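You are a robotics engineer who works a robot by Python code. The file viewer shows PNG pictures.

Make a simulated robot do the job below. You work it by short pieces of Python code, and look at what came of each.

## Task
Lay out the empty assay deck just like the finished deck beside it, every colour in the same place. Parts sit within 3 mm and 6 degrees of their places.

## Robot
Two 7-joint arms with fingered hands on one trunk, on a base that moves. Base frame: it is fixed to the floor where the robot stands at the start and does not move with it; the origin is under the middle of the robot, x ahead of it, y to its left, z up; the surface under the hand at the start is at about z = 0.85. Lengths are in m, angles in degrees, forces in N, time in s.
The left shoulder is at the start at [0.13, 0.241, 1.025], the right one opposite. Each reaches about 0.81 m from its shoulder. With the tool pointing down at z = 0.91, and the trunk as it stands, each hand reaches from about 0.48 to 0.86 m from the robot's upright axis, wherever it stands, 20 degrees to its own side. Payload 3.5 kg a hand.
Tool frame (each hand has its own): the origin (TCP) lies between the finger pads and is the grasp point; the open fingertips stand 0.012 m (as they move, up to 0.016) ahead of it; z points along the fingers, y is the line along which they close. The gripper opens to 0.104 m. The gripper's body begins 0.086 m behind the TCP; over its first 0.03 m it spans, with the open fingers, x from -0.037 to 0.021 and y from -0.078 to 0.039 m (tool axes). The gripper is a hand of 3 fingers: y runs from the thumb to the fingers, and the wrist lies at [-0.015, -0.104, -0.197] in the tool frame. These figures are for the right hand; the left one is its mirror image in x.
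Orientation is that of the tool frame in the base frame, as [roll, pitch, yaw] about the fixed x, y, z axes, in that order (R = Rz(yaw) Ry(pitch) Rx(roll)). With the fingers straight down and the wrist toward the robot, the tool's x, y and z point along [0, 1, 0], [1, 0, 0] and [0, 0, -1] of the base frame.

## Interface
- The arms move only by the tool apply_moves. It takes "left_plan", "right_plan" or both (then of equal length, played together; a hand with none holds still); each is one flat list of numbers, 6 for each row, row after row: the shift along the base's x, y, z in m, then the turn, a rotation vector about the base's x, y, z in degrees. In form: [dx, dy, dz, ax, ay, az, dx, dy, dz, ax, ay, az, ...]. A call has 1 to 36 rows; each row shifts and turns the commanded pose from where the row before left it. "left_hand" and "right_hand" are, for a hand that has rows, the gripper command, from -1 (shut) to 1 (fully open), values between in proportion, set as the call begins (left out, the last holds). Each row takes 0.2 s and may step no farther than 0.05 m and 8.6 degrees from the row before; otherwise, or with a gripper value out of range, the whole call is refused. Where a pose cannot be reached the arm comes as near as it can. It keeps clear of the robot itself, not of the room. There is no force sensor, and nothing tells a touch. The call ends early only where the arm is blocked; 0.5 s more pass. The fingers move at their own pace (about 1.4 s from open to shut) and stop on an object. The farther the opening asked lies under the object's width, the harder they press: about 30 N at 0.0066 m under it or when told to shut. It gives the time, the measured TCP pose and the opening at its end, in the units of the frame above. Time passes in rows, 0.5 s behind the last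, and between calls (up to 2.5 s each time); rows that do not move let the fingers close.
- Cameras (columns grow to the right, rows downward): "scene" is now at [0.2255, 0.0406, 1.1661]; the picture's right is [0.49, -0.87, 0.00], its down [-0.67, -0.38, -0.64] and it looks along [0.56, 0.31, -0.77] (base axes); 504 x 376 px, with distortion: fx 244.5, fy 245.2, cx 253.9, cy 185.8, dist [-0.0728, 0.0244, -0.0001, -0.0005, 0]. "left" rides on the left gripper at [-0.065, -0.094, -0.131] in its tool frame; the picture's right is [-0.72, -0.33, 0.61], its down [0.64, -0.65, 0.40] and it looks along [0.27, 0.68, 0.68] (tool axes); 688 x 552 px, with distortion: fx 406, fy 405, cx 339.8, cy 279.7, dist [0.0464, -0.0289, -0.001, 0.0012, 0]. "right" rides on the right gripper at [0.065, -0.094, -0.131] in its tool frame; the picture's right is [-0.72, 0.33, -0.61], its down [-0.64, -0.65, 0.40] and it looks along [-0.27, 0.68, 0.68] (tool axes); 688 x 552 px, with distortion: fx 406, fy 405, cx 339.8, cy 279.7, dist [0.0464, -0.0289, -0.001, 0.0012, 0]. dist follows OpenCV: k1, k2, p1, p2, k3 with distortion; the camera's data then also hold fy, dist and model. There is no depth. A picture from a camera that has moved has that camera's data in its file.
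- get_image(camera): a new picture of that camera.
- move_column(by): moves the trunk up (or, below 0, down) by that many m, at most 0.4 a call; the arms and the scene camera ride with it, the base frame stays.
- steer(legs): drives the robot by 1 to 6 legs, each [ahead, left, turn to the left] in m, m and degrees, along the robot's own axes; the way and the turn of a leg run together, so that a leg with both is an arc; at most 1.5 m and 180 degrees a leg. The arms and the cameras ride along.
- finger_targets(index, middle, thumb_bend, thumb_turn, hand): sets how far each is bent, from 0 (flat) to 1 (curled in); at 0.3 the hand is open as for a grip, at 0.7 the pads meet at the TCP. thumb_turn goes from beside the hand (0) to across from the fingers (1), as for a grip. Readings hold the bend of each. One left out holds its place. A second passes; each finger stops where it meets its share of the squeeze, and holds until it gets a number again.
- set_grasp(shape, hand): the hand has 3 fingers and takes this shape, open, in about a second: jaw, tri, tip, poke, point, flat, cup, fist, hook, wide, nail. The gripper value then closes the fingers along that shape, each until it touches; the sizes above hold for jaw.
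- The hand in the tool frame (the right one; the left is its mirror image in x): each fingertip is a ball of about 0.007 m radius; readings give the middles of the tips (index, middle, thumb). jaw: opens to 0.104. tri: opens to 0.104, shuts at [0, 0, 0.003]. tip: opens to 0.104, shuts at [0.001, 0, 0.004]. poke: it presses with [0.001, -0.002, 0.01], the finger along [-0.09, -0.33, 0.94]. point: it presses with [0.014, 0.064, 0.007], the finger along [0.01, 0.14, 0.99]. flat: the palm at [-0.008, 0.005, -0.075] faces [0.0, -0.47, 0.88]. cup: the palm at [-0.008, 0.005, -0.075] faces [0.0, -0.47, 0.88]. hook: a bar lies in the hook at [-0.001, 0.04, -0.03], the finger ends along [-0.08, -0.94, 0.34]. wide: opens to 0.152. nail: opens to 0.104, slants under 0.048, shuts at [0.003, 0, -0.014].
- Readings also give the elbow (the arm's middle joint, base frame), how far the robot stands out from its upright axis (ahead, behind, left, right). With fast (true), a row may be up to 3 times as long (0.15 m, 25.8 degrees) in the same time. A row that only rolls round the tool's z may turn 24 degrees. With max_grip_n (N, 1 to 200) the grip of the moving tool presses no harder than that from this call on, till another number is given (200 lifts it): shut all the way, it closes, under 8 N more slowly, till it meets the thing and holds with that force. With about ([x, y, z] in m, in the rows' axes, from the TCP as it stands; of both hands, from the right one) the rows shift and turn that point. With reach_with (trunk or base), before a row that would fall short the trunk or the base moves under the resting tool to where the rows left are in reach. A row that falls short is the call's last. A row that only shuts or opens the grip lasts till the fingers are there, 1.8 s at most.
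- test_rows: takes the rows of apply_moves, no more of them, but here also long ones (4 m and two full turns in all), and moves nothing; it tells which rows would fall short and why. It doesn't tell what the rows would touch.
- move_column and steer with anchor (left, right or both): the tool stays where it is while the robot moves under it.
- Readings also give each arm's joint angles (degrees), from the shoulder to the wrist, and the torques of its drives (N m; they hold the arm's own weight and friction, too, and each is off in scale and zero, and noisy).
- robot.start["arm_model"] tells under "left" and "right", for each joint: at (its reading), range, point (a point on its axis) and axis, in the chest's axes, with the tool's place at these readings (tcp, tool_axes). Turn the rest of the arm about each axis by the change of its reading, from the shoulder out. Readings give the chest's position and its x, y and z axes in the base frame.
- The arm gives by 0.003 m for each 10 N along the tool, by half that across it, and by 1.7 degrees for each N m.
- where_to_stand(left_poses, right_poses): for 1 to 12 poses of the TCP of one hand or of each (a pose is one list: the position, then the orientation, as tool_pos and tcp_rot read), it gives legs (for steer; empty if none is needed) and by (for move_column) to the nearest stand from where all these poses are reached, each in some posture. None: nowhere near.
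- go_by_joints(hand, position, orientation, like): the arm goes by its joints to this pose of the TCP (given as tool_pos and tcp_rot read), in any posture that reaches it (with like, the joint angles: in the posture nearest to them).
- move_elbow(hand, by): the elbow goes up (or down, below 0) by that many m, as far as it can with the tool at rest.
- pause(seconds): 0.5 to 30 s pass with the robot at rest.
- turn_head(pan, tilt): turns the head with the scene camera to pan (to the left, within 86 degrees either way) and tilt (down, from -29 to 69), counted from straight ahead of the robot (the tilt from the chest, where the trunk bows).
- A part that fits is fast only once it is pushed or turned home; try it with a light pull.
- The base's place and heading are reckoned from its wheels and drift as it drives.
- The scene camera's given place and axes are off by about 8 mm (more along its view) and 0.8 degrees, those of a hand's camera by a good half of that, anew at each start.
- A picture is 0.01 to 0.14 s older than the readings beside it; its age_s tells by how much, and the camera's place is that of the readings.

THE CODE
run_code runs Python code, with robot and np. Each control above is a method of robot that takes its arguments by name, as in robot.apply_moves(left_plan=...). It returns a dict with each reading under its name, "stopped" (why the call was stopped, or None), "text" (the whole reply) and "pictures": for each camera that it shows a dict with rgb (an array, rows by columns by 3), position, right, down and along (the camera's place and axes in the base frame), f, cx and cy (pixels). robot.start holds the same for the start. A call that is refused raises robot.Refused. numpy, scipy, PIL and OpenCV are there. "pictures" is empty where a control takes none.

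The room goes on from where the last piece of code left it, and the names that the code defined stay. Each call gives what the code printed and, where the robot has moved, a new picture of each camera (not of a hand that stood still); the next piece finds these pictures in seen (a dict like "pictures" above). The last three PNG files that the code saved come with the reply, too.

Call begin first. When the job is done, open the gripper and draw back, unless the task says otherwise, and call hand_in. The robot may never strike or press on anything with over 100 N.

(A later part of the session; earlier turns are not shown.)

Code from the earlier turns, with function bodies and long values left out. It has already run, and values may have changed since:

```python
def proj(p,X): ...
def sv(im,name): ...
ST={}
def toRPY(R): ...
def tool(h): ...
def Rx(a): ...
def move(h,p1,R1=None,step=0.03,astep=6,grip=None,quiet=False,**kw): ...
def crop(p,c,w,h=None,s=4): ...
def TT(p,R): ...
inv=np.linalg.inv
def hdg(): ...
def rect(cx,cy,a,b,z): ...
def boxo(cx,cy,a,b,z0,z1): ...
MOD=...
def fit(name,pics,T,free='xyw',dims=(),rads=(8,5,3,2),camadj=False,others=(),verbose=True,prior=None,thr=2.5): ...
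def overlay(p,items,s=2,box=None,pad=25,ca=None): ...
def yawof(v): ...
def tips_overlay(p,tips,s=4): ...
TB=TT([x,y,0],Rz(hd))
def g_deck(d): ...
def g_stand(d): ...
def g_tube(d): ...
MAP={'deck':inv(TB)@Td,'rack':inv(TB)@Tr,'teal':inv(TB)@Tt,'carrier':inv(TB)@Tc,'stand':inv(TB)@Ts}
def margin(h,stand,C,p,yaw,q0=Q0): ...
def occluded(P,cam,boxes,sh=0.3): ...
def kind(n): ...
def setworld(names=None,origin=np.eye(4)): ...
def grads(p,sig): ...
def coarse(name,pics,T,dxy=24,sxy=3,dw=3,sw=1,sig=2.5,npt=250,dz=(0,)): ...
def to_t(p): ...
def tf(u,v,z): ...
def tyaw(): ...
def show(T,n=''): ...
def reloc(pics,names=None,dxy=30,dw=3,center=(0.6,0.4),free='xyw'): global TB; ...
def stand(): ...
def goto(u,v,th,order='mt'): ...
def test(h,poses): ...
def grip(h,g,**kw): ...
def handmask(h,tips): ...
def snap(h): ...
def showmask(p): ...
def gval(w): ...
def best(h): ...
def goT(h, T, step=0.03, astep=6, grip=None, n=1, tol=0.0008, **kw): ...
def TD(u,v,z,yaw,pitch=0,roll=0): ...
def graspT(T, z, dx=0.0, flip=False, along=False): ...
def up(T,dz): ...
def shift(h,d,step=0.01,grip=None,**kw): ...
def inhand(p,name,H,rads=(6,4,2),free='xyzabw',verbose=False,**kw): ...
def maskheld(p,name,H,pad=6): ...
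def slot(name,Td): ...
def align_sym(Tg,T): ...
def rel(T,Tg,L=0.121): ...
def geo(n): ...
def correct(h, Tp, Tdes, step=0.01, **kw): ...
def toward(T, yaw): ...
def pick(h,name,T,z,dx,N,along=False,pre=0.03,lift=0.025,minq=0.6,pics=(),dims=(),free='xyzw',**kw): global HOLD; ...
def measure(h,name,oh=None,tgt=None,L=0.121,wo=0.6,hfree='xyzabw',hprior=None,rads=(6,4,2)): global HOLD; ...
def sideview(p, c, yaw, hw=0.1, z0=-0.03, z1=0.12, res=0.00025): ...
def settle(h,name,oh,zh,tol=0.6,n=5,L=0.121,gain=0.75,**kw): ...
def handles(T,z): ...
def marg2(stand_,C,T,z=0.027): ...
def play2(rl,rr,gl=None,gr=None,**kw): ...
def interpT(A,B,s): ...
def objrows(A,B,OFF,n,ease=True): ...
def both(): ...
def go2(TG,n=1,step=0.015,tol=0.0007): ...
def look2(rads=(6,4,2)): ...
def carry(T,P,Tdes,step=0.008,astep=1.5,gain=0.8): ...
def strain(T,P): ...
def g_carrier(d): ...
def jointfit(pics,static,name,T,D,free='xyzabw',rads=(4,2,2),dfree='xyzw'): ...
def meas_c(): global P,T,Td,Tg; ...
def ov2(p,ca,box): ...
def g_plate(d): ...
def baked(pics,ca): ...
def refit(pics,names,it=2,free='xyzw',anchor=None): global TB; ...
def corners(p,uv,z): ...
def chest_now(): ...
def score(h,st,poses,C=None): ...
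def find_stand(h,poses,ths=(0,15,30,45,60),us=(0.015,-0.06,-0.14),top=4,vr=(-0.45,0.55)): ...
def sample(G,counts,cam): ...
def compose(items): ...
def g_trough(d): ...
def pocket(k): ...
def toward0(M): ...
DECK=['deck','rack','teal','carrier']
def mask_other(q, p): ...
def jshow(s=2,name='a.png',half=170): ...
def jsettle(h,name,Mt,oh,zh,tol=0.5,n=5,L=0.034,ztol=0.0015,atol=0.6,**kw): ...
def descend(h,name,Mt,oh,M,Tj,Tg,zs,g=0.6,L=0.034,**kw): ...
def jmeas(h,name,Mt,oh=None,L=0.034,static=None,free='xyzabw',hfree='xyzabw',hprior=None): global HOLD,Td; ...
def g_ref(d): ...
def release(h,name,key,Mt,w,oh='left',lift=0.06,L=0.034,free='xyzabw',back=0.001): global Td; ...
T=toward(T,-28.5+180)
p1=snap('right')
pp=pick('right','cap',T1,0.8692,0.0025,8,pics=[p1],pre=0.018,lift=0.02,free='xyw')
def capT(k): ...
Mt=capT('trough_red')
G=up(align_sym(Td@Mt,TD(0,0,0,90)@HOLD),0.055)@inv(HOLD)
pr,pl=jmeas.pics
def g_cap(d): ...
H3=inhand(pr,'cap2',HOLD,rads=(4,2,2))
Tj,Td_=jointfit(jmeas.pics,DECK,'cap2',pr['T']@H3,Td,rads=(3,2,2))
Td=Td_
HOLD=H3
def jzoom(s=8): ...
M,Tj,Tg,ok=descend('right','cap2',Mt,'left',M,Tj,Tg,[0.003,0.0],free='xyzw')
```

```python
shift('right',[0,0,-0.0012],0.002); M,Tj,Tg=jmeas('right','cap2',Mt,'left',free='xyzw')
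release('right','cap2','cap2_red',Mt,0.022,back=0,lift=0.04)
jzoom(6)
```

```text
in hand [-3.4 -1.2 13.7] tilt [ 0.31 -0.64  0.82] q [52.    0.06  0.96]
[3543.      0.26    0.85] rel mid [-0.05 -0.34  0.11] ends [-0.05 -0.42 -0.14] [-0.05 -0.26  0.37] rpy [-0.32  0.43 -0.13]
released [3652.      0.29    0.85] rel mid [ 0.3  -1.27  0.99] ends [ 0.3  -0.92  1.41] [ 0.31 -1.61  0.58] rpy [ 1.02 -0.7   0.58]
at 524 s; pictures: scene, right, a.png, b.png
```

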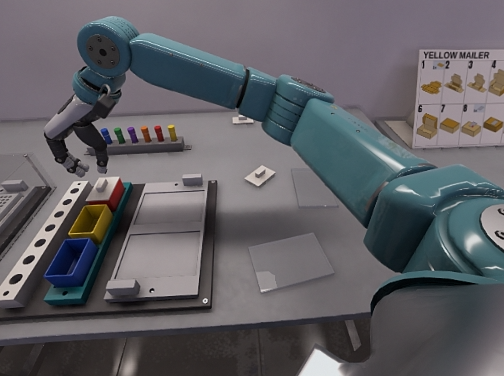

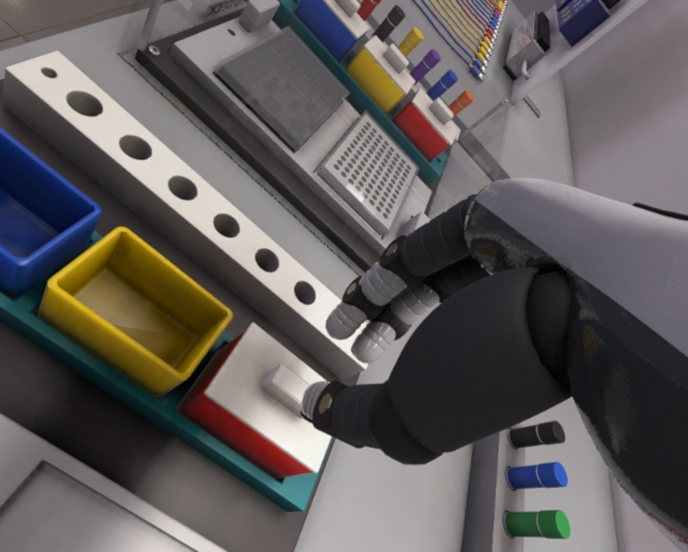

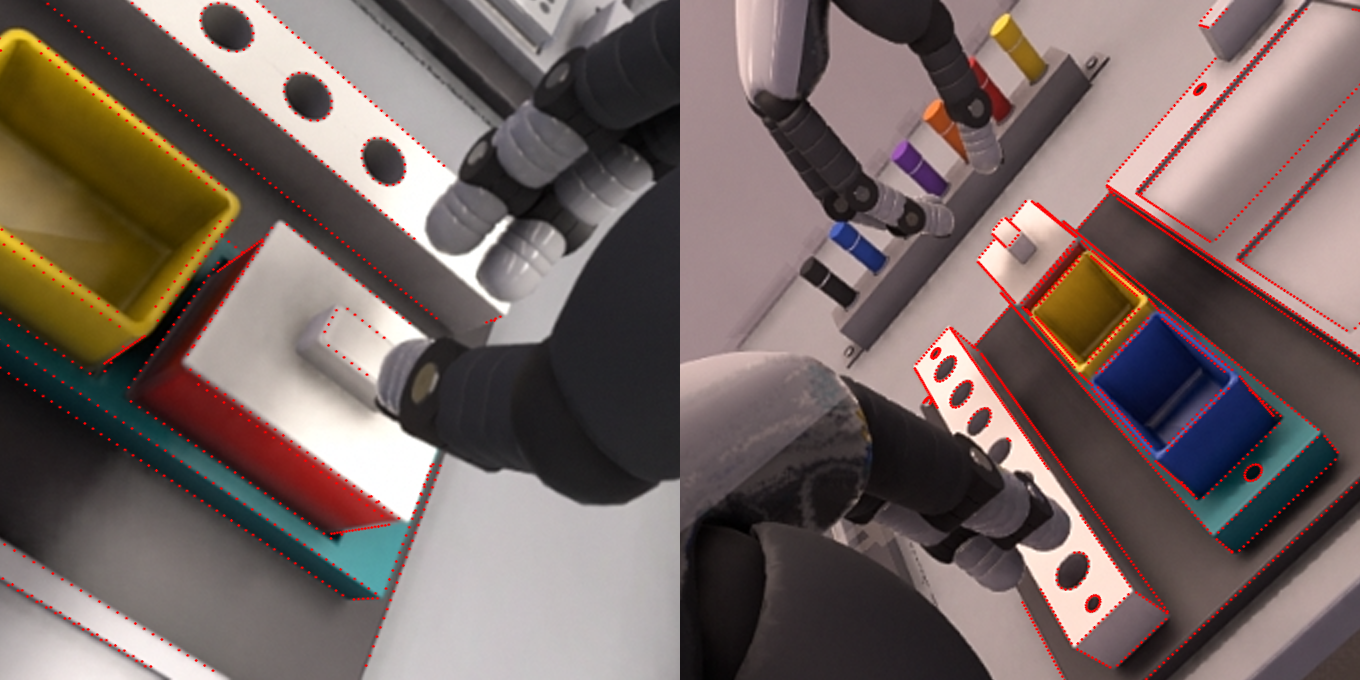

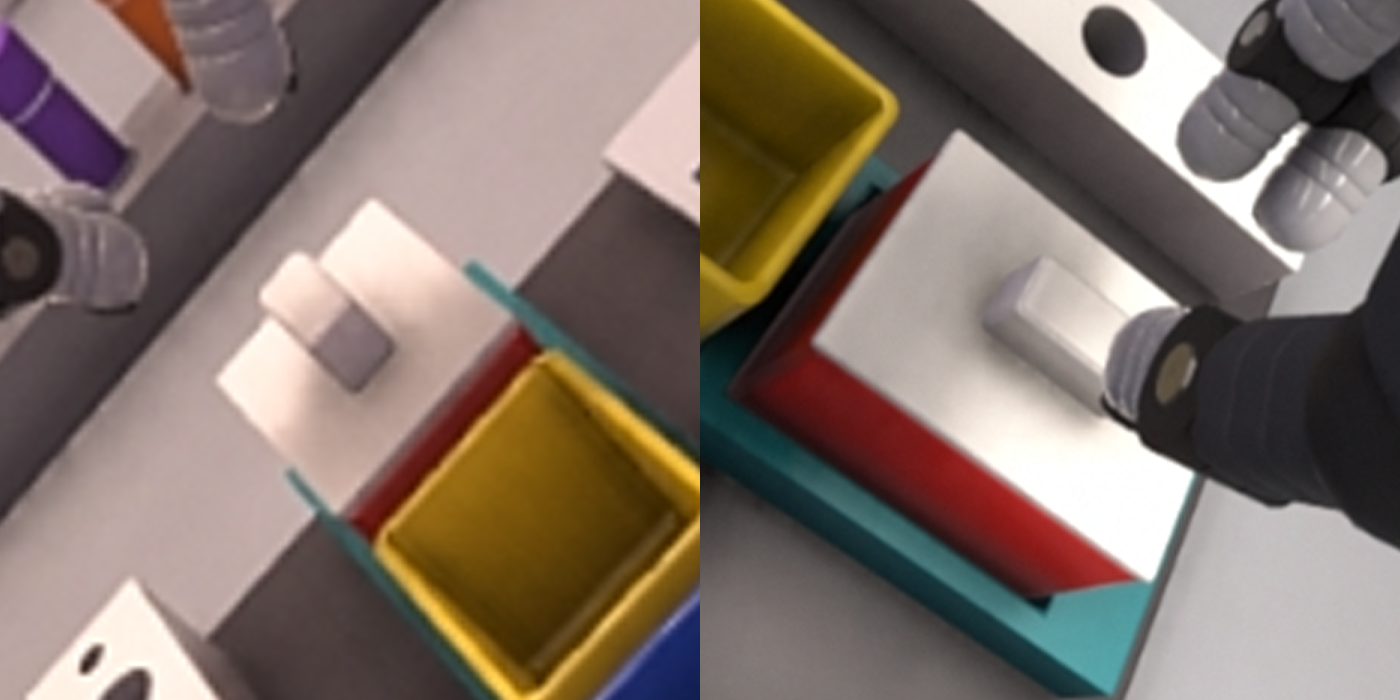

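```python
def capT(k): return inv(MAP['deck'])@MAP[k]@TT([0,0,0.0437],np.eye(3))
def getcap(key,yaw):
    global HOLD
    T=toward(TB@MAP[key],yaw+90); T[2,3]=0.8558
    G=graspT(T,0.8692,0.0025)
    Tt=up(G,0.115); move('right',Tt[:3,3],Tt[:3,:3],step=0.03,astep=5,grip=gval(0.022))
    p1=snap('right'); p2=goT('right',up(G,0.05),step=0.02)
    T1=fit('cap2',[p1,p2],T,'xyw',rads=(8,6,4,2),camadj=True); T1=fit('cap2',[p1,p2],T1,'xyzw',rads=(3,2),camadj=True)
    print(ST['right_fingertips'])
    if fit.q[2]<0.75 or abs(T1[2,3]-0.8558)>0.002: sv(overlay(p2,[('cap2',T1)],2),'a.png'); return None
    MAP.pop(key)
    return pick('right','cap2',T1,0.5*(T1[2,3]+0.8558)+0.0135,0.0025,8,pics=[p1,p2],pre=0.02,lift=0.02)
shift('right',[0,0,0.025],0.02)
pp=getcap('cap_0',45.6); print(pp is not None, ST['right_fingertips'])
```

```text
right err [-1.7  0.8  1.5] [0.25 0.19 0.15] q [93.0, 93.0, -57.5, 118.5, 84.6, -74.7, 26.6] w 0.0217
right at [0.6354 0.1954 0.9191] err [ 0.4 -0.8 -0.1] [-0.44 -0.    0.11] q [ 86  96 -64 122  78 -62  29] w 0.0217
cap2 n 210 med|r| 0.40 in<0.7 0.67 pos(r) [ 0.4705 -0.4357  0.8558] rpy(r) [ 0.   0.  90.3] sd [0.43 0.41 0.33]
cap2 n 211 med|r| 0.21 in<0.7 0.87 pos(r) [ 0.4716 -0.4364  0.8526] rpy(r) [ 0.    0.   90.14] sd [0.49 0.42 0.8  0.27]
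[[0.0054, 0.0178, 0.0043], [-0.0108, 0.0187, 0.0036], [-0.0003, -0.0181, 0.0033]]
False [[0.0054, 0.0178, 0.0043], [-0.0108, 0.0187, 0.0036], [-0.0003, -0.0181, 0.0033]]
at 528 s; pictures: scene, right, a.png
```

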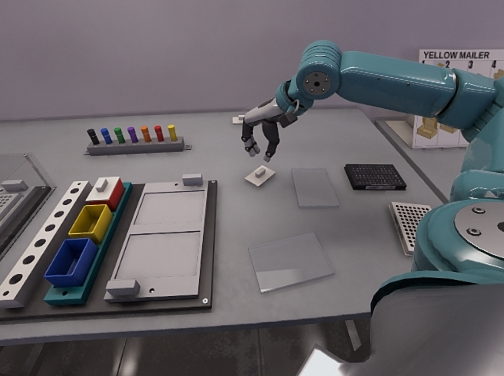

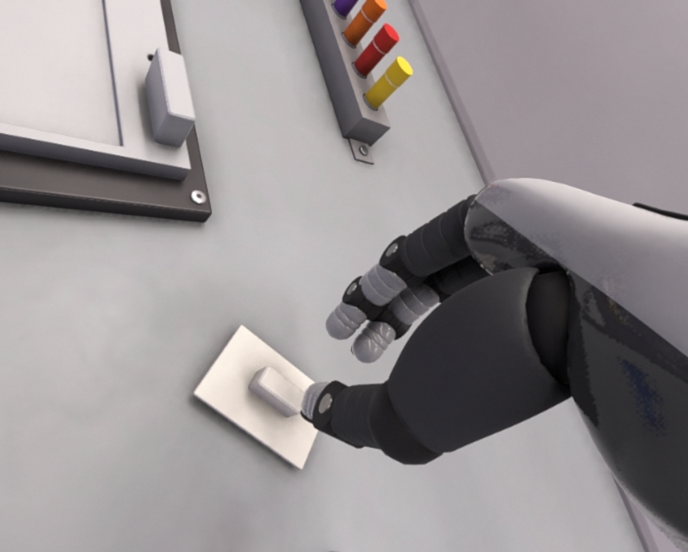

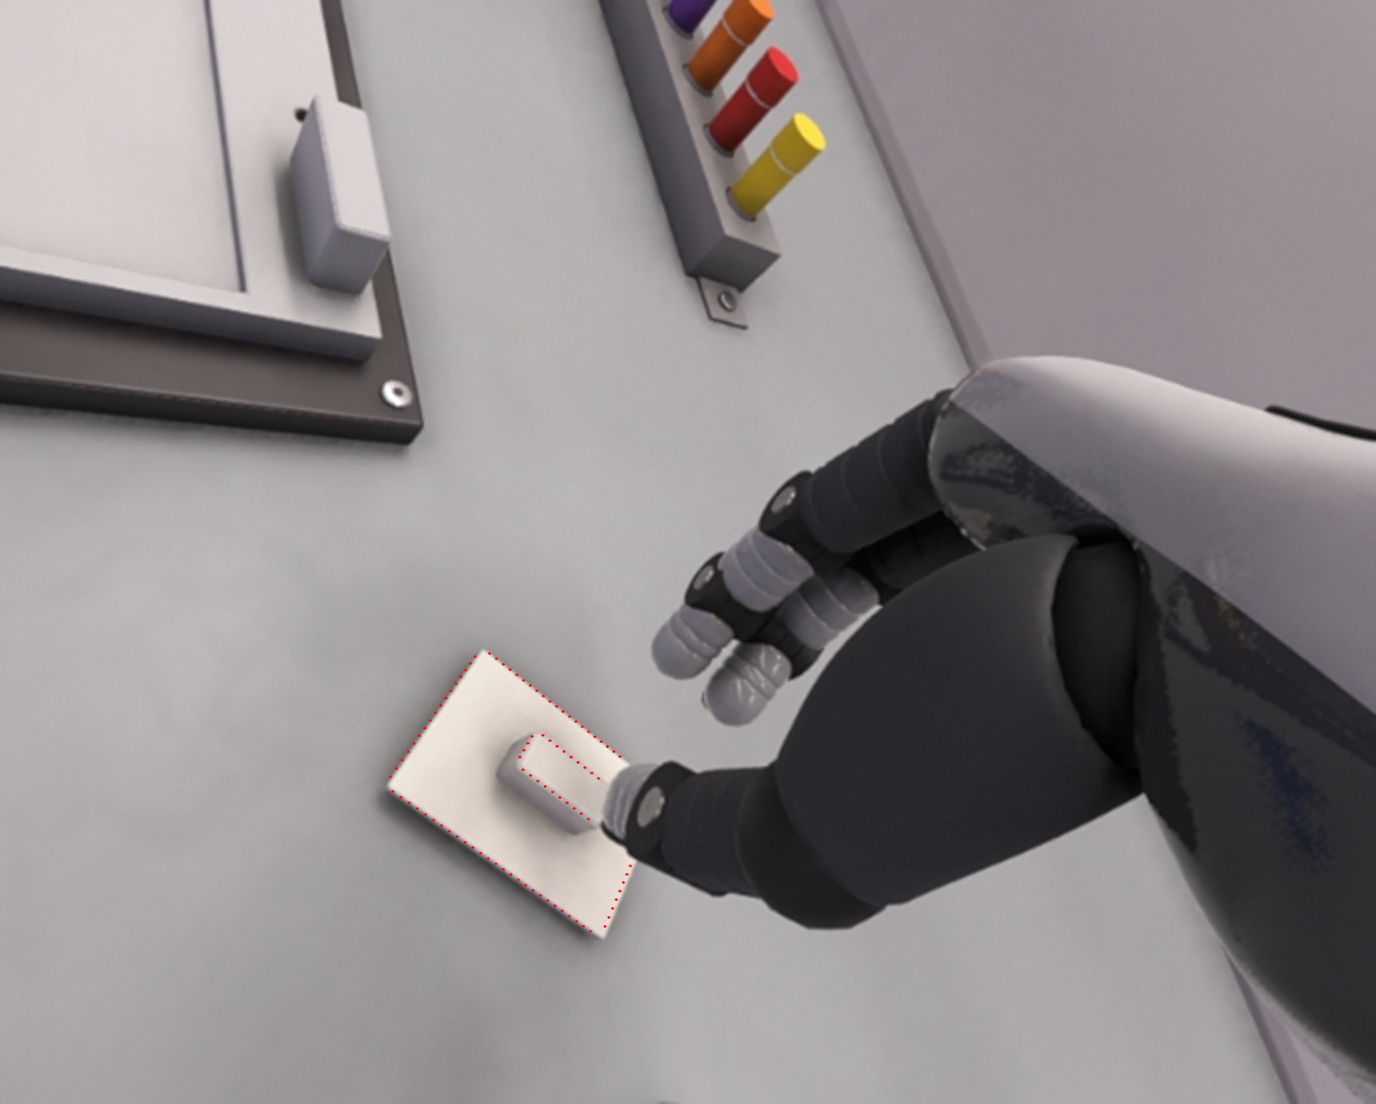

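```python
def getcap(key,yaw,far=True):
    global HOLD
    T=toward(TB@MAP[key],yaw+90); T[2,3]=0.8555
    G=graspT(T,0.8692,0.0025); pics=[]
    if far:
        Tt=up(G,0.115); move('right',Tt[:3,3],Tt[:3,:3],step=0.03,astep=5,grip=gval(0.022)); pics.append(snap('right'))
        p2=goT('right',up(G,0.05),step=0.02)
    else: p2=snap('right')
    pics.append(p2)
    T1=fit('cap',pics,T,'xyw',rads=(8,6,4,2),camadj=True); T1=fit('cap',pics,T1,'xyzw',rads=(3,2),camadj=True)
    print(ST['right_fingertips'])
    if fit.q[2]<0.75 or abs(T1[2,3]-0.8555)>0.002: sv(overlay(p2,[('cap',T1)],2),'a.png'); return None
    MAP.pop(key)
    return pick('right','cap',T1,0.5*(T1[2,3]+0.8555)+0.0137,0.0025,8,pics=pics,pre=0.02,lift=0.02)
pp=getcap('cap_0',45.6,False); print(pp is not None, ST['right_fingertips'])
```

```text
cap n 95 med|r| 0.10 in<0.7 0.93 pos(r) [ 0.4698 -0.436   0.8555] rpy(r) [ 0.    0.   90.11] sd [0.57 0.55 0.35]
cap n 95 med|r| 0.11 in<0.7 0.93 pos(r) [ 0.4699 -0.436   0.8553] rpy(r) [ 0.    0.   90.08] sd [0.63 0.56 0.89 0.35]
[[0.0054, 0.0178, 0.0043], [-0.0108, 0.0187, 0.0036], [-0.0003, -0.0181, 0.0033]]
right at [0.6357 0.1975 0.8886] err [ 0.6  0.9 -0.5] [ 0.29  0.05 -0.19] q [ 82  97 -68 122  74 -56  32] w 0.0217
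cap n 178 med|r| 0.12 in<0.7 0.91 pos(r) [ 0.4703 -0.4354  0.8553] rpy(r) [ 0.   0.  90.1] sd [0.44 0.4  0.62 0.24]
right at [0.6348 0.1975 0.8768] err [-0.   0.1 -0.3] [-0.12  0.   -0.17] q [ 81  96 -69 122  72 -55  33] w 0.0217
right at [0.6349 0.1974 0.8691] err [ 0.1 -0.1 -0. ] [ 0.21 -0.   -0.02] q [ 80  97 -70 122  71 -52  33] w 0.0217
cap n 43 med|r| 0.12 in<0.7 0.91 pos(r) [ 0.4708 -0.4353  0.8553] rpy(r) [ 0.    0.   89.98] sd [0.19 0.24 0.63]
in tool [-2.3  0.5 13.8]
0.0077 [[0.0058, 0.0087, 0.0042], [-0.0108, 0.0094, 0.0035], [0.0, -0.0131, 0.0029]]
 in hand [-2.6 -1.2 13.8] tilt [ 0.18 -0.11 -1.22] q [52.    0.12  0.98]
 in hand [-2.8 -0.6 14. ] tilt [-0.11 -0.24 -1.11] q [53.    0.12  0.87]
True [[0.0058, 0.0087, 0.0042], [-0.0108, 0.0094, 0.0035], [0.0, -0.0131, 0.0029]]
at 534 s; pictures: scene, right, a.png
```

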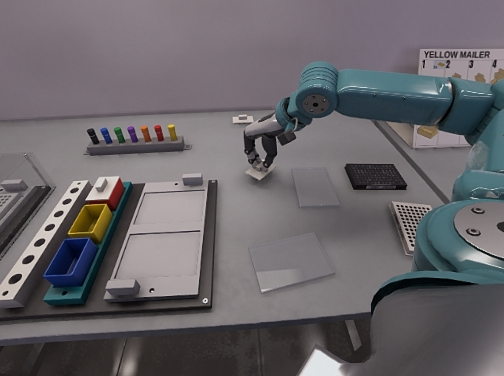

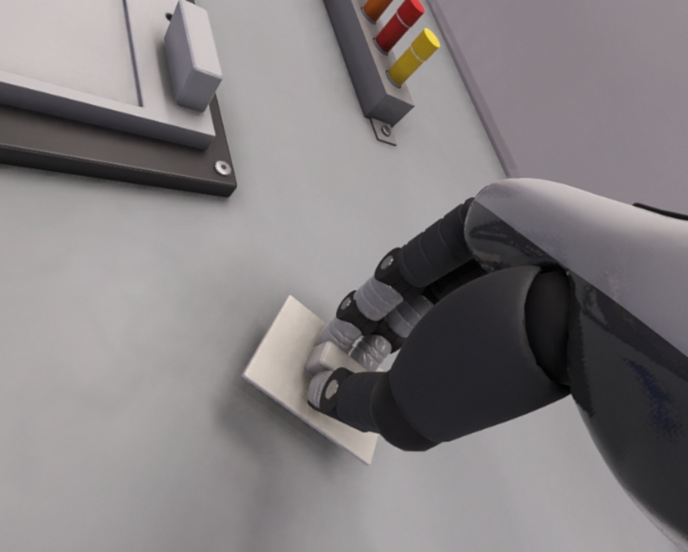

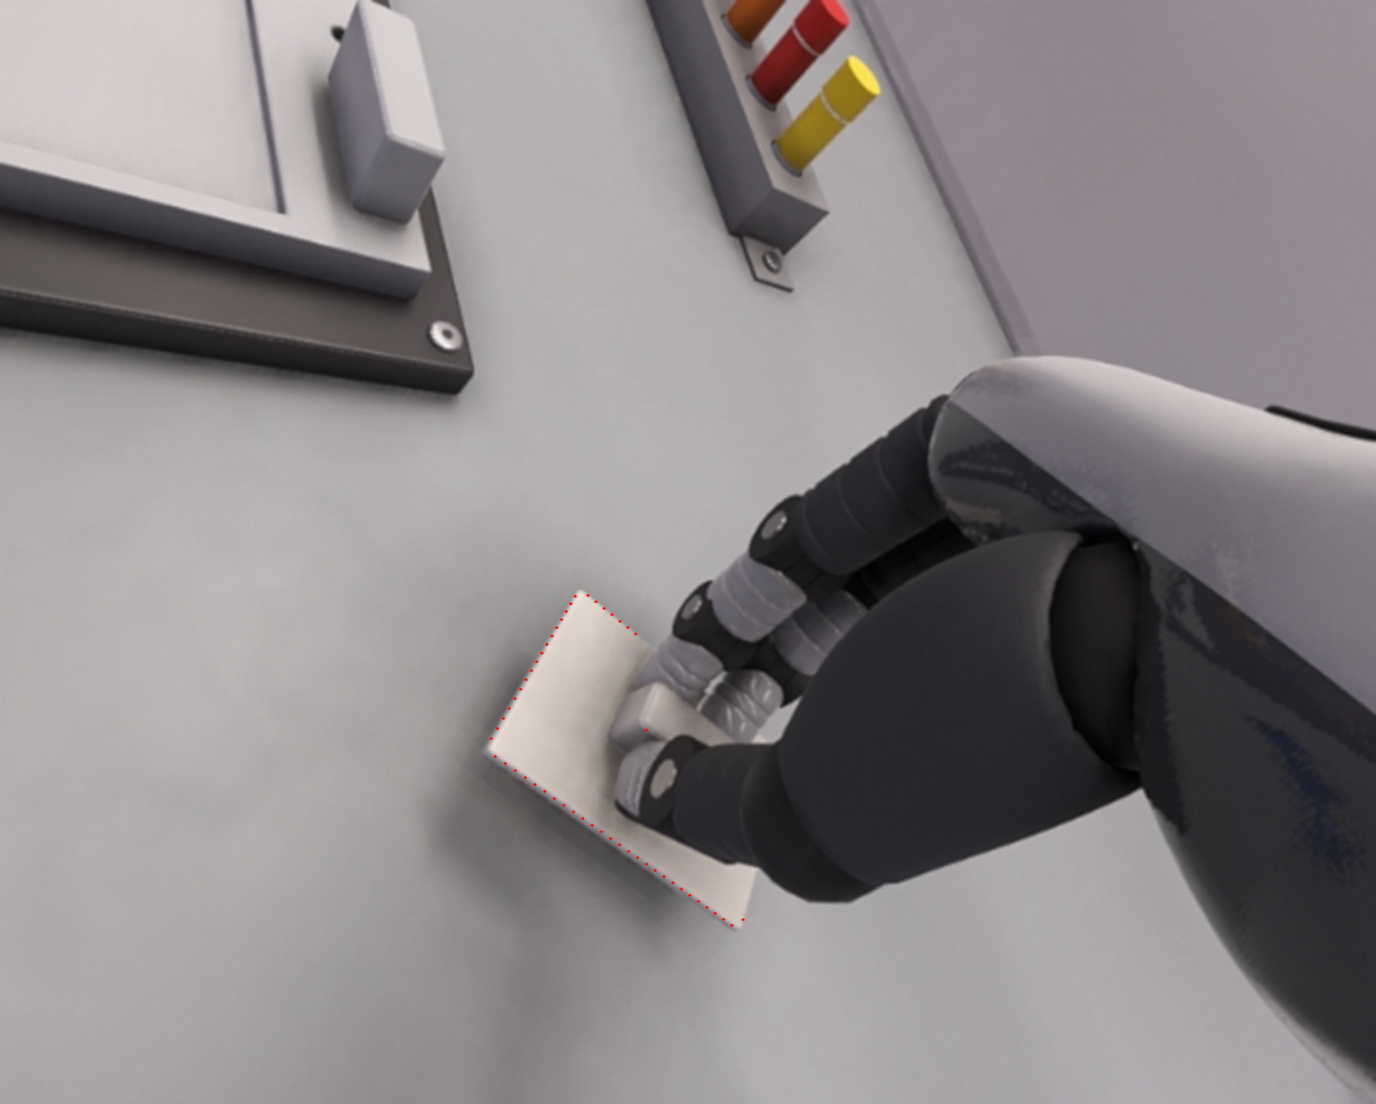

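```python
def overcap(k):
    global HOLD,Mt,M,Tj,Tg
    Mt=capT(k); p0,_=tool('right')
    if p0[2]<0.98: shift('right',[0,0,0.985-p0[2]],0.02)
    G=up(align_sym(Td@Mt,TD(0,0,0,90)@HOLD),0.055)@inv(HOLD)
    move('right',G[:3,3],G[:3,:3],step=0.025,astep=4)
    p2=goT('right',up(G,-0.033),step=0.01)
    HOLD=inhand(p2,'cap2',HOLD,rads=(4,2,2),prior=dict(x=1,y=1,z=.4,a=.5,b=.5,w=2))
    M,Tj,Tg=jsettle('right','cap2',Mt,'left',0.016,n=2,tol=1.0,ztol=0.003,free='xyzw')
    M,Tj,Tg=jsettle('right','cap2',Mt,'left',0.007,n=4,tol=0.55,free='xyzw')
    jshow(); jzoom(6)
overcap('trough_yellow')
```

```text
right err [0.7 0.1 0.3] [ 0.24 -0.1  -0.16] q [101.2, 33.9, -66.8, 96.2, 78.5, -76.2, 17.6] w 0.0069
right at [0.4727 0.5185 0.9474] err [-1.3 -0.6  0.1] [-0.33 -0.19 -0.13] q [ 98  35 -68  98  76 -74  18] w 0.0069
 in hand [-2.9 -0.7 14. ] tilt [-0.02 -0.3  -1.07] q [53.    0.14  0.7 ]
 in hand [-2.9 -0.7 14. ] tilt [ 0.05 -0.34 -1.06] q [53.    0.16  0.72]
[3437.      0.3     0.83] rel mid [ 0.9   1.22 22.14] ends [ 0.9   1.14 22.  ] [ 0.9   1.3  22.28] rpy [ 0.52  0.23 -0.14]
 in hand [-2.9 -0.7 14.1] tilt [ 0.11 -0.39 -1.05] q [52.    0.16  0.75]
[3438.      0.3     0.84] rel mid [ 0.27 -0.6  15.69] ends [ 0.27 -0.69 15.8 ] [ 0.27 -0.52 15.58] rpy [ 0.04 -0.19 -0.14]
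 in hand [-3.  -0.7 14.1] tilt [ 0.18 -0.44 -1.04] q [53.    0.16  0.74]
[3430.      0.29    0.84] rel mid [ 0.25 -0.64 15.58] ends [ 0.25 -0.72 15.66] [ 0.25 -0.56 15.49] rpy [ 0.12 -0.14 -0.13]
 in hand [-3.4 -0.6 14.1] tilt [ 0.29 -0.49 -1.23] q [52.    0.28  0.71]
[3389.      0.29    0.83] rel mid [-0.02  1.02  7.32] ends [-0.03  1.69  7.4 ] [-0.01  0.36  7.25] rpy [ 0.22 -0.12  1.13]
 in hand [-3.3 -0.7 14.1] tilt [ 0.38 -0.64 -1.62] q [53.    0.08  0.94]
[3386.      0.3     0.83] rel mid [-0.91  0.31  7.62] ends [-0.91  0.42  7.58] [-0.91  0.21  7.65] rpy [-0.25  0.06  0.17]
 in hand [-3.4 -0.6 14.1] tilt [ 0.48 -0.74 -1.85] q [53.    0.24  0.85]
[3376.      0.28    0.83] rel mid [-0.56  0.56  7.21] ends [-0.57  0.81  7.11] [-0.56  0.31  7.3 ] rpy [0.39 0.16 0.42]
at 543 s; pictures: scene, right, a.png, b.png
```

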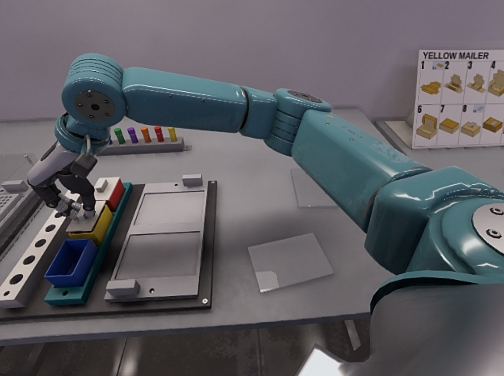

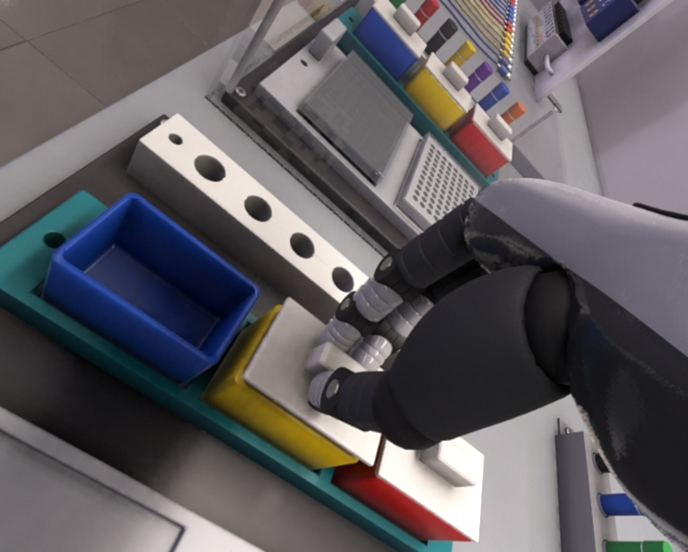

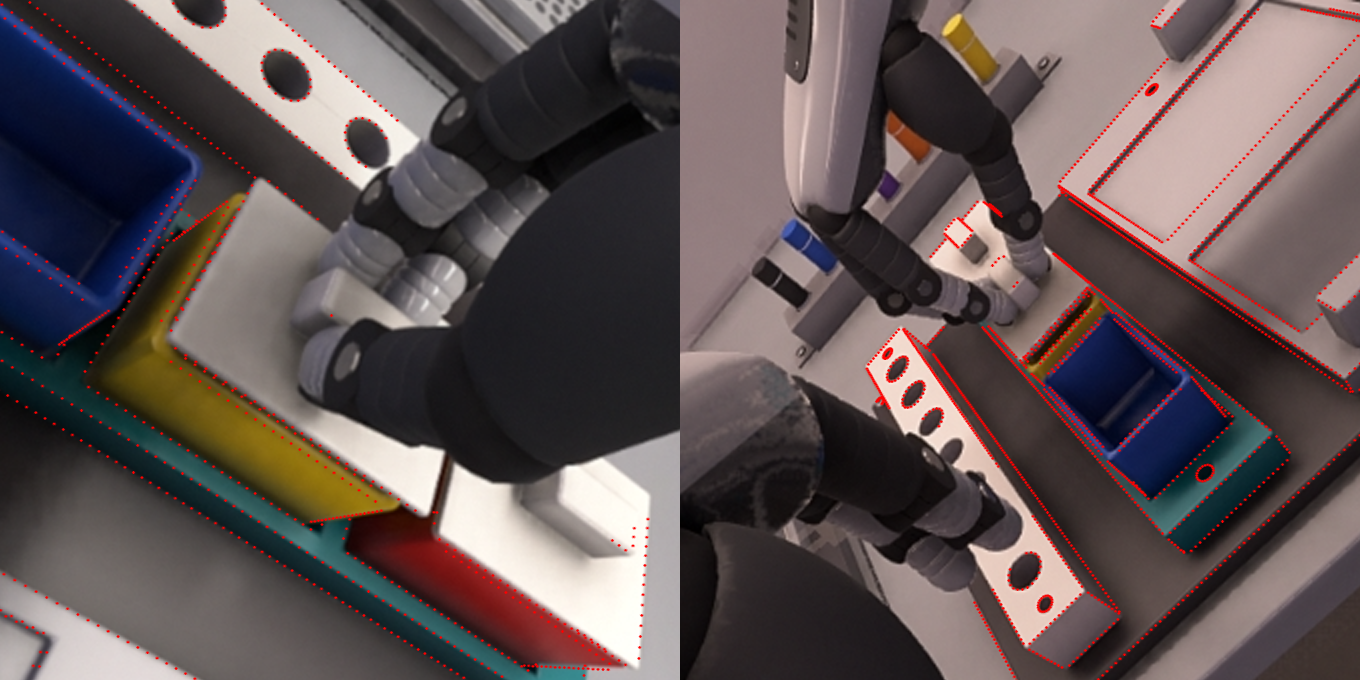

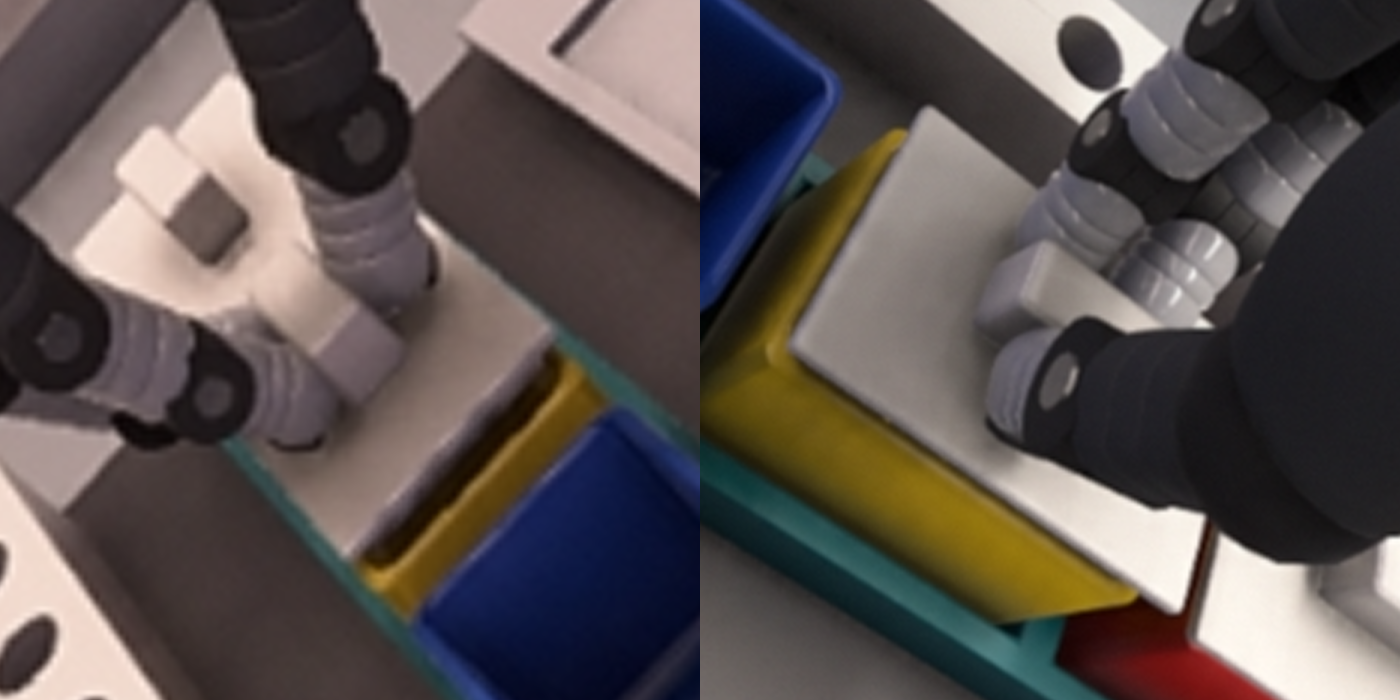

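```python
M,Tj,Tg,ok=descend('right','cap2',Mt,'left',M,Tj,Tg,[0.0045,0.002,-0.0008],free='xyzw',g=0.8)
print(ok,ST['right_fingertips']); jzoom(6)
```

```text
in hand [-3.7 -0.3 14.1] tilt [ 0.58 -0.88 -2.23] q [52.    0.34  0.96]
[3372.      0.3     0.82] rel mid [-0.68 -0.78  3.87] ends [-0.68 -0.27  3.69] [-0.67 -1.29  4.04] rpy [0.49 0.3  0.86]
 in hand [-3.8 -0.1 14.1] tilt [ 0.68 -0.94 -2.27] q [52.    0.35  0.85]
[3288.      0.29    0.81] rel mid [0.62 0.29 3.28] ends [0.62 0.43 3.06] [0.62 0.16 3.5 ] rpy [0.59 0.37 0.23]
 in hand [-3.8  0.1 14.1] tilt [ 0.72 -0.91 -2.15] q [27.    0.15  1.  ]
[3318.      0.29    0.82] rel mid [-0.52 -1.28 -0.3 ] ends [-0.52 -1.1  -0.54] [-0.52 -1.46 -0.06] rpy [0.58 0.41 0.31]
True [[0.0058, 0.0087, 0.0042], [-0.0108, 0.0094, 0.0035], [-0.0005, -0.014, 0.0025]]
at 546 s; pictures: scene, right, b.png
```

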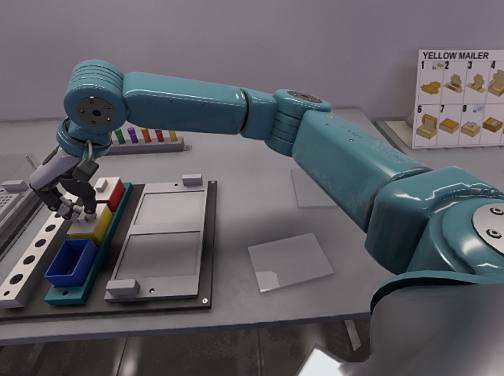

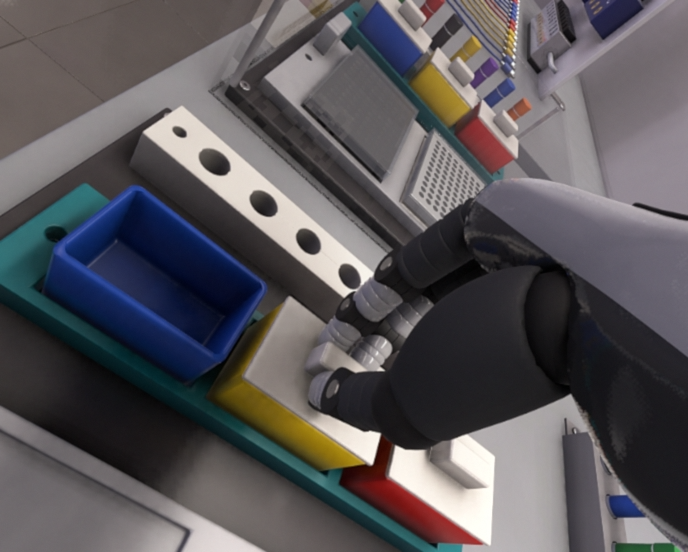

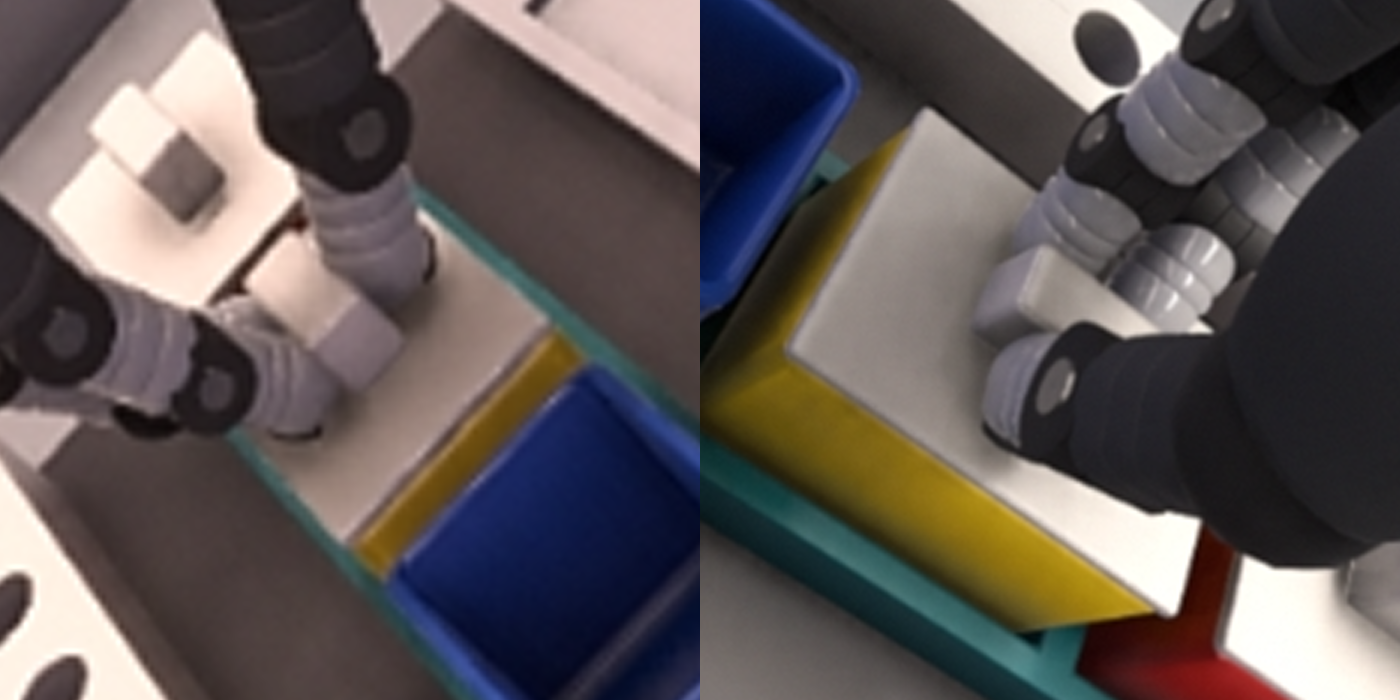

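```python
release('right','cap2','cap2_yellow',Mt,0.022,back=0,lift=0.05)
jzoom(6)
C=MAP['cap_2']
for y in (1.7,):
    o=find_stand('right',[(C[0,3],C[1,3],0.869,y),(C[0,3],C[1,3],0.96,y)],ths=(15,30,45,60),top=10)
```

```text
released [3667.      0.28    0.82] rel mid [-0.55 -0.8   0.63] ends [-0.55 -0.71  1.15] [-0.54 -0.9   0.11] rpy [ 2.61 -0.88  0.16]
[(36, 0.015, 0.23, 60), (35, 0.015, 0.28, 60), (34, 0.015, 0.18, 60), (31, 0.015, 0.33, 60), (29, 0.015, 0.13, 60), (24, 0.015, 0.33, 45), (24, 0.015, 0.28, 45), (23, 0.015, 0.38, 60), (21, 0.015, 0.23, 45), (20, 0.015, 0.38, 45)]
at 549 s; pictures: scene, right, a.png, b.png
```

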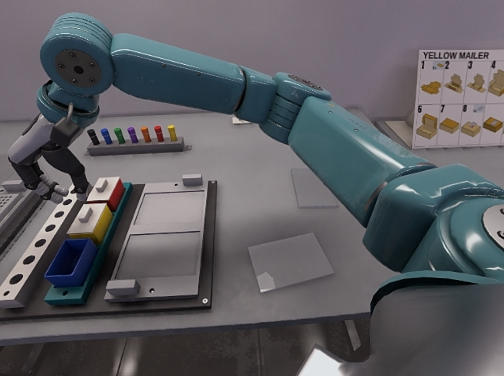

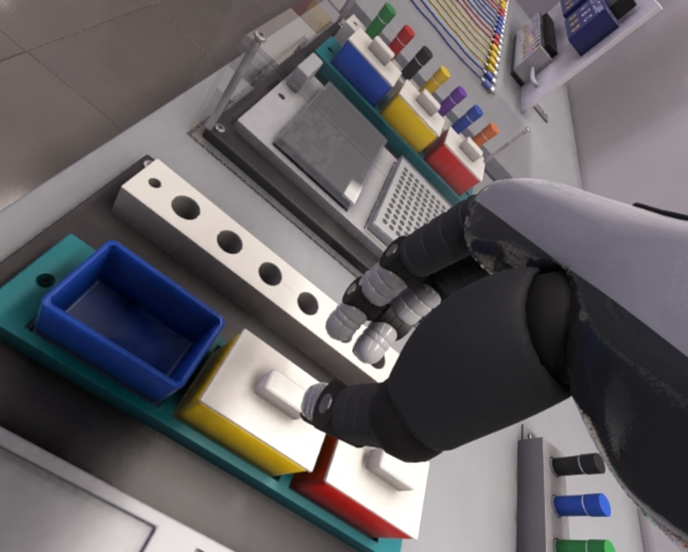

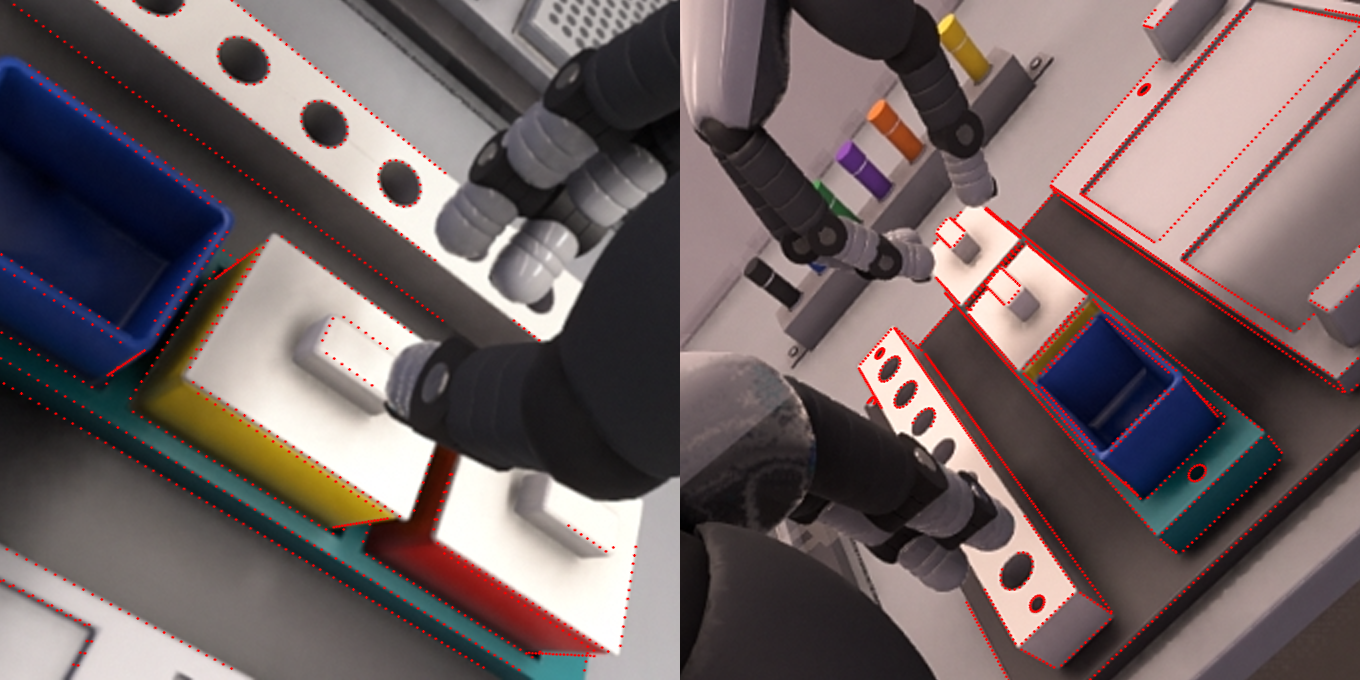

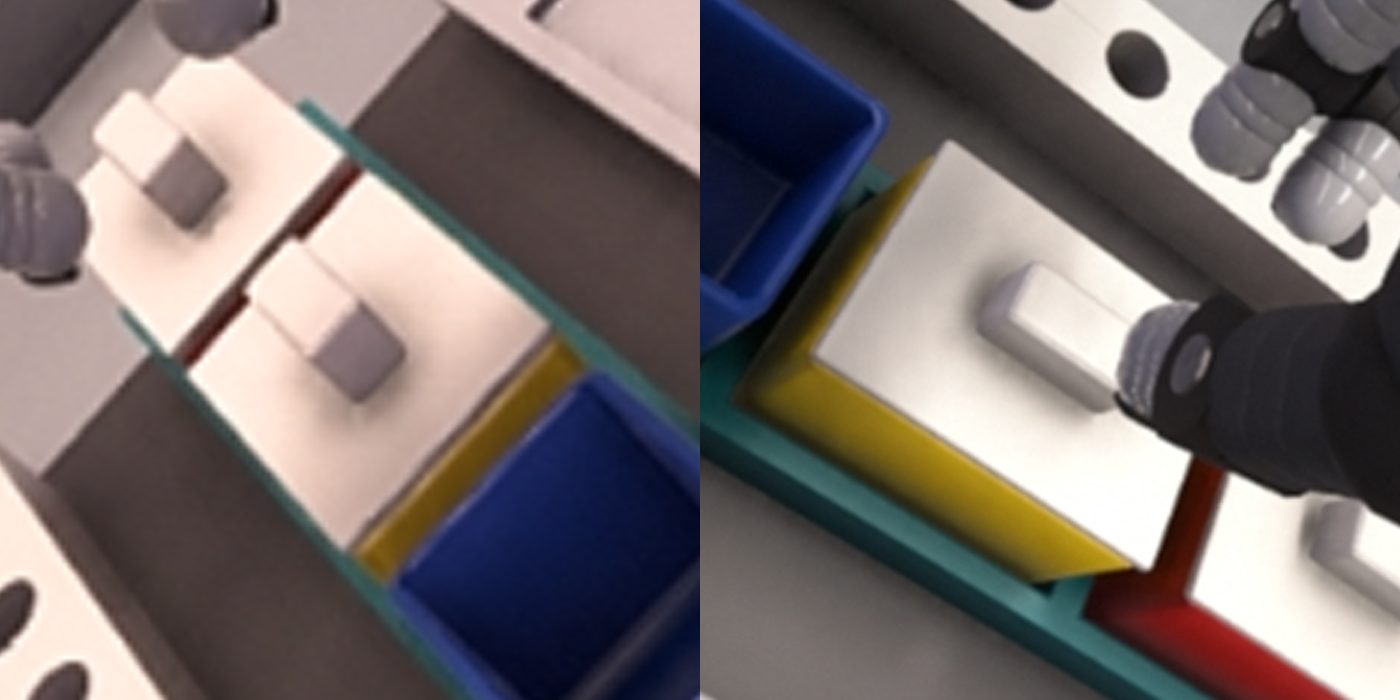

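```python
Pb=MAP['trough_blue']
for st in [(0.01,0.23,60),(0.01,0.18,60),(0.01,0.16,55),(0,0.16,45),(0.01,0.23,52)]:
    print(st,score('right',st,[(C[0,3],C[1,3],0.869,1.7),(C[0,3],C[1,3],0.96,1.7)]),score('right',st,[(Pb[0,3],Pb[1,3],0.925,90),(Pb[0,3],Pb[1,3],0.99,90)]))
Tt=TD(0.18,0.62,1.08,15); move('left',Tt[:3,3],Tt[:3,:3])
Tt=TD(0.62,0.33,1.02,50); shift('right',[0,0,0.03],0.02); move('right',Tt[:3,3],Tt[:3,:3])
print(ST['stands out'])
```

```text
(0.01, 0.23, 60) 32.697828963944886 5.129603050879098
(0.01, 0.18, 60) 30.923196556828486 14.643407813684888
(0.01, 0.16, 55) 24.117449728771504 23.94152200891226
(0, 0.16, 45) -1 32.962030202076505
(0.01, 0.23, 52) 27.252840785279275 12.689874001372374
left err [1.3 0.6 0.4] [-0.27 -0.13  0.28] q [143.4, 60.4, -91.6, 122.3, 103.0, -75.8, 36.3] w 0.0981
right err [-1.4  1.5  0. ] [-0.15 -0.26 -0.22] q [104.6, 65.3, -62.4, 108.3, 76.2, -86.9, 35.8] w 0.0208
[0.613, 0.24, 0.552, 0.576]
at 553 s; pictures: scene, right, left
```

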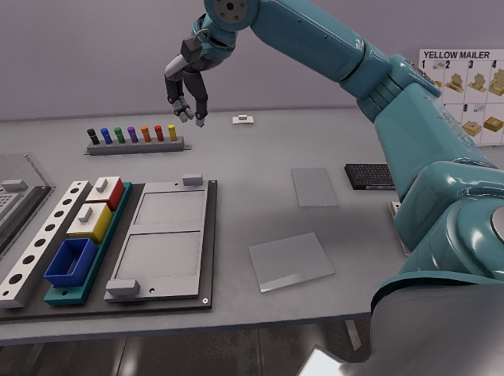

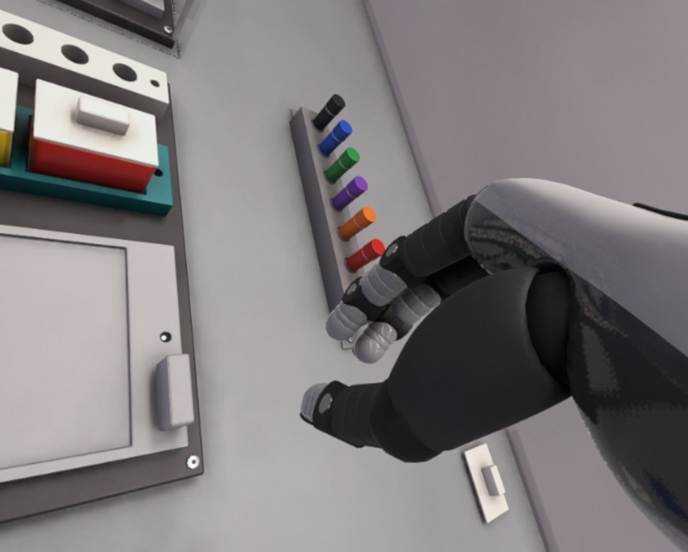

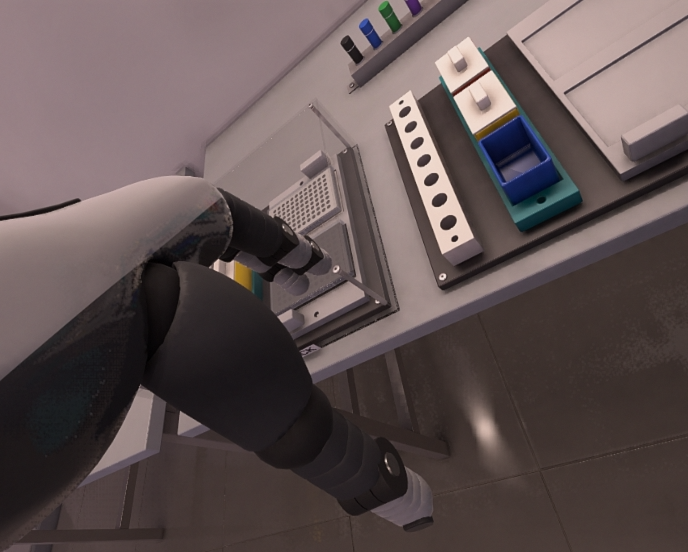

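```python
goto(0.01,0.16,55)
reloc([snap('right'),snap('left')],names=DECK+['stand'],dxy=15,dw=1.5); print(stand())
Tt=TD(0.82,0.24,1.0,10); move('right',Tt[:3,3],Tt[:3,:3],astep=5)
reloc([snap('right')],names=DECK+['stand'],dxy=0); print(stand())
T=toward(TB@MAP['cap_2'],91.7); T[2,3]=0.8555
G=graspT(T,0.8692,0.0025); p1=goT('right',up(G,0.09),step=0.02)
sv(overlay(p1,[('cap',T)],2),'a.png')
```

```text
stand [ 0.01   0.16  54.678] out [0.613, 0.24, 0.551, 0.576]
reloc shift [0.1 0.1 0. ] -0.11 q [3123.      0.32    0.85]
[ 0.0107395   0.15868228 54.78683826]
right err [-1.1  0.5  1. ] [0.15 0.16 0.19] q [100.0, 78.5, -61.5, 81.9, 59.6, -86.9, 41.8] w 0.0208
Traceback (most recent call last):
  File "code110", line 4, in <module>
    reloc([snap('right')],names=DECK+['stand'],dxy=0); print(stand())
    ~~~~~^^^^^^^^^^^^^^^^^^^^^^^^^^^^^^^^^^^^^^^^^^^^
  File "code28", line 58, in reloc
    T=fit('world',pics,T,free,rads=(4,2),verbose=False)
  File "code21", line 125, in fit
    r=np.concatenate(allr); sd=np.sqrt(np.diag(inv(A)))
ValueError: need at least one array to concatenate
at 557 s; pictures: scene, right, left
```

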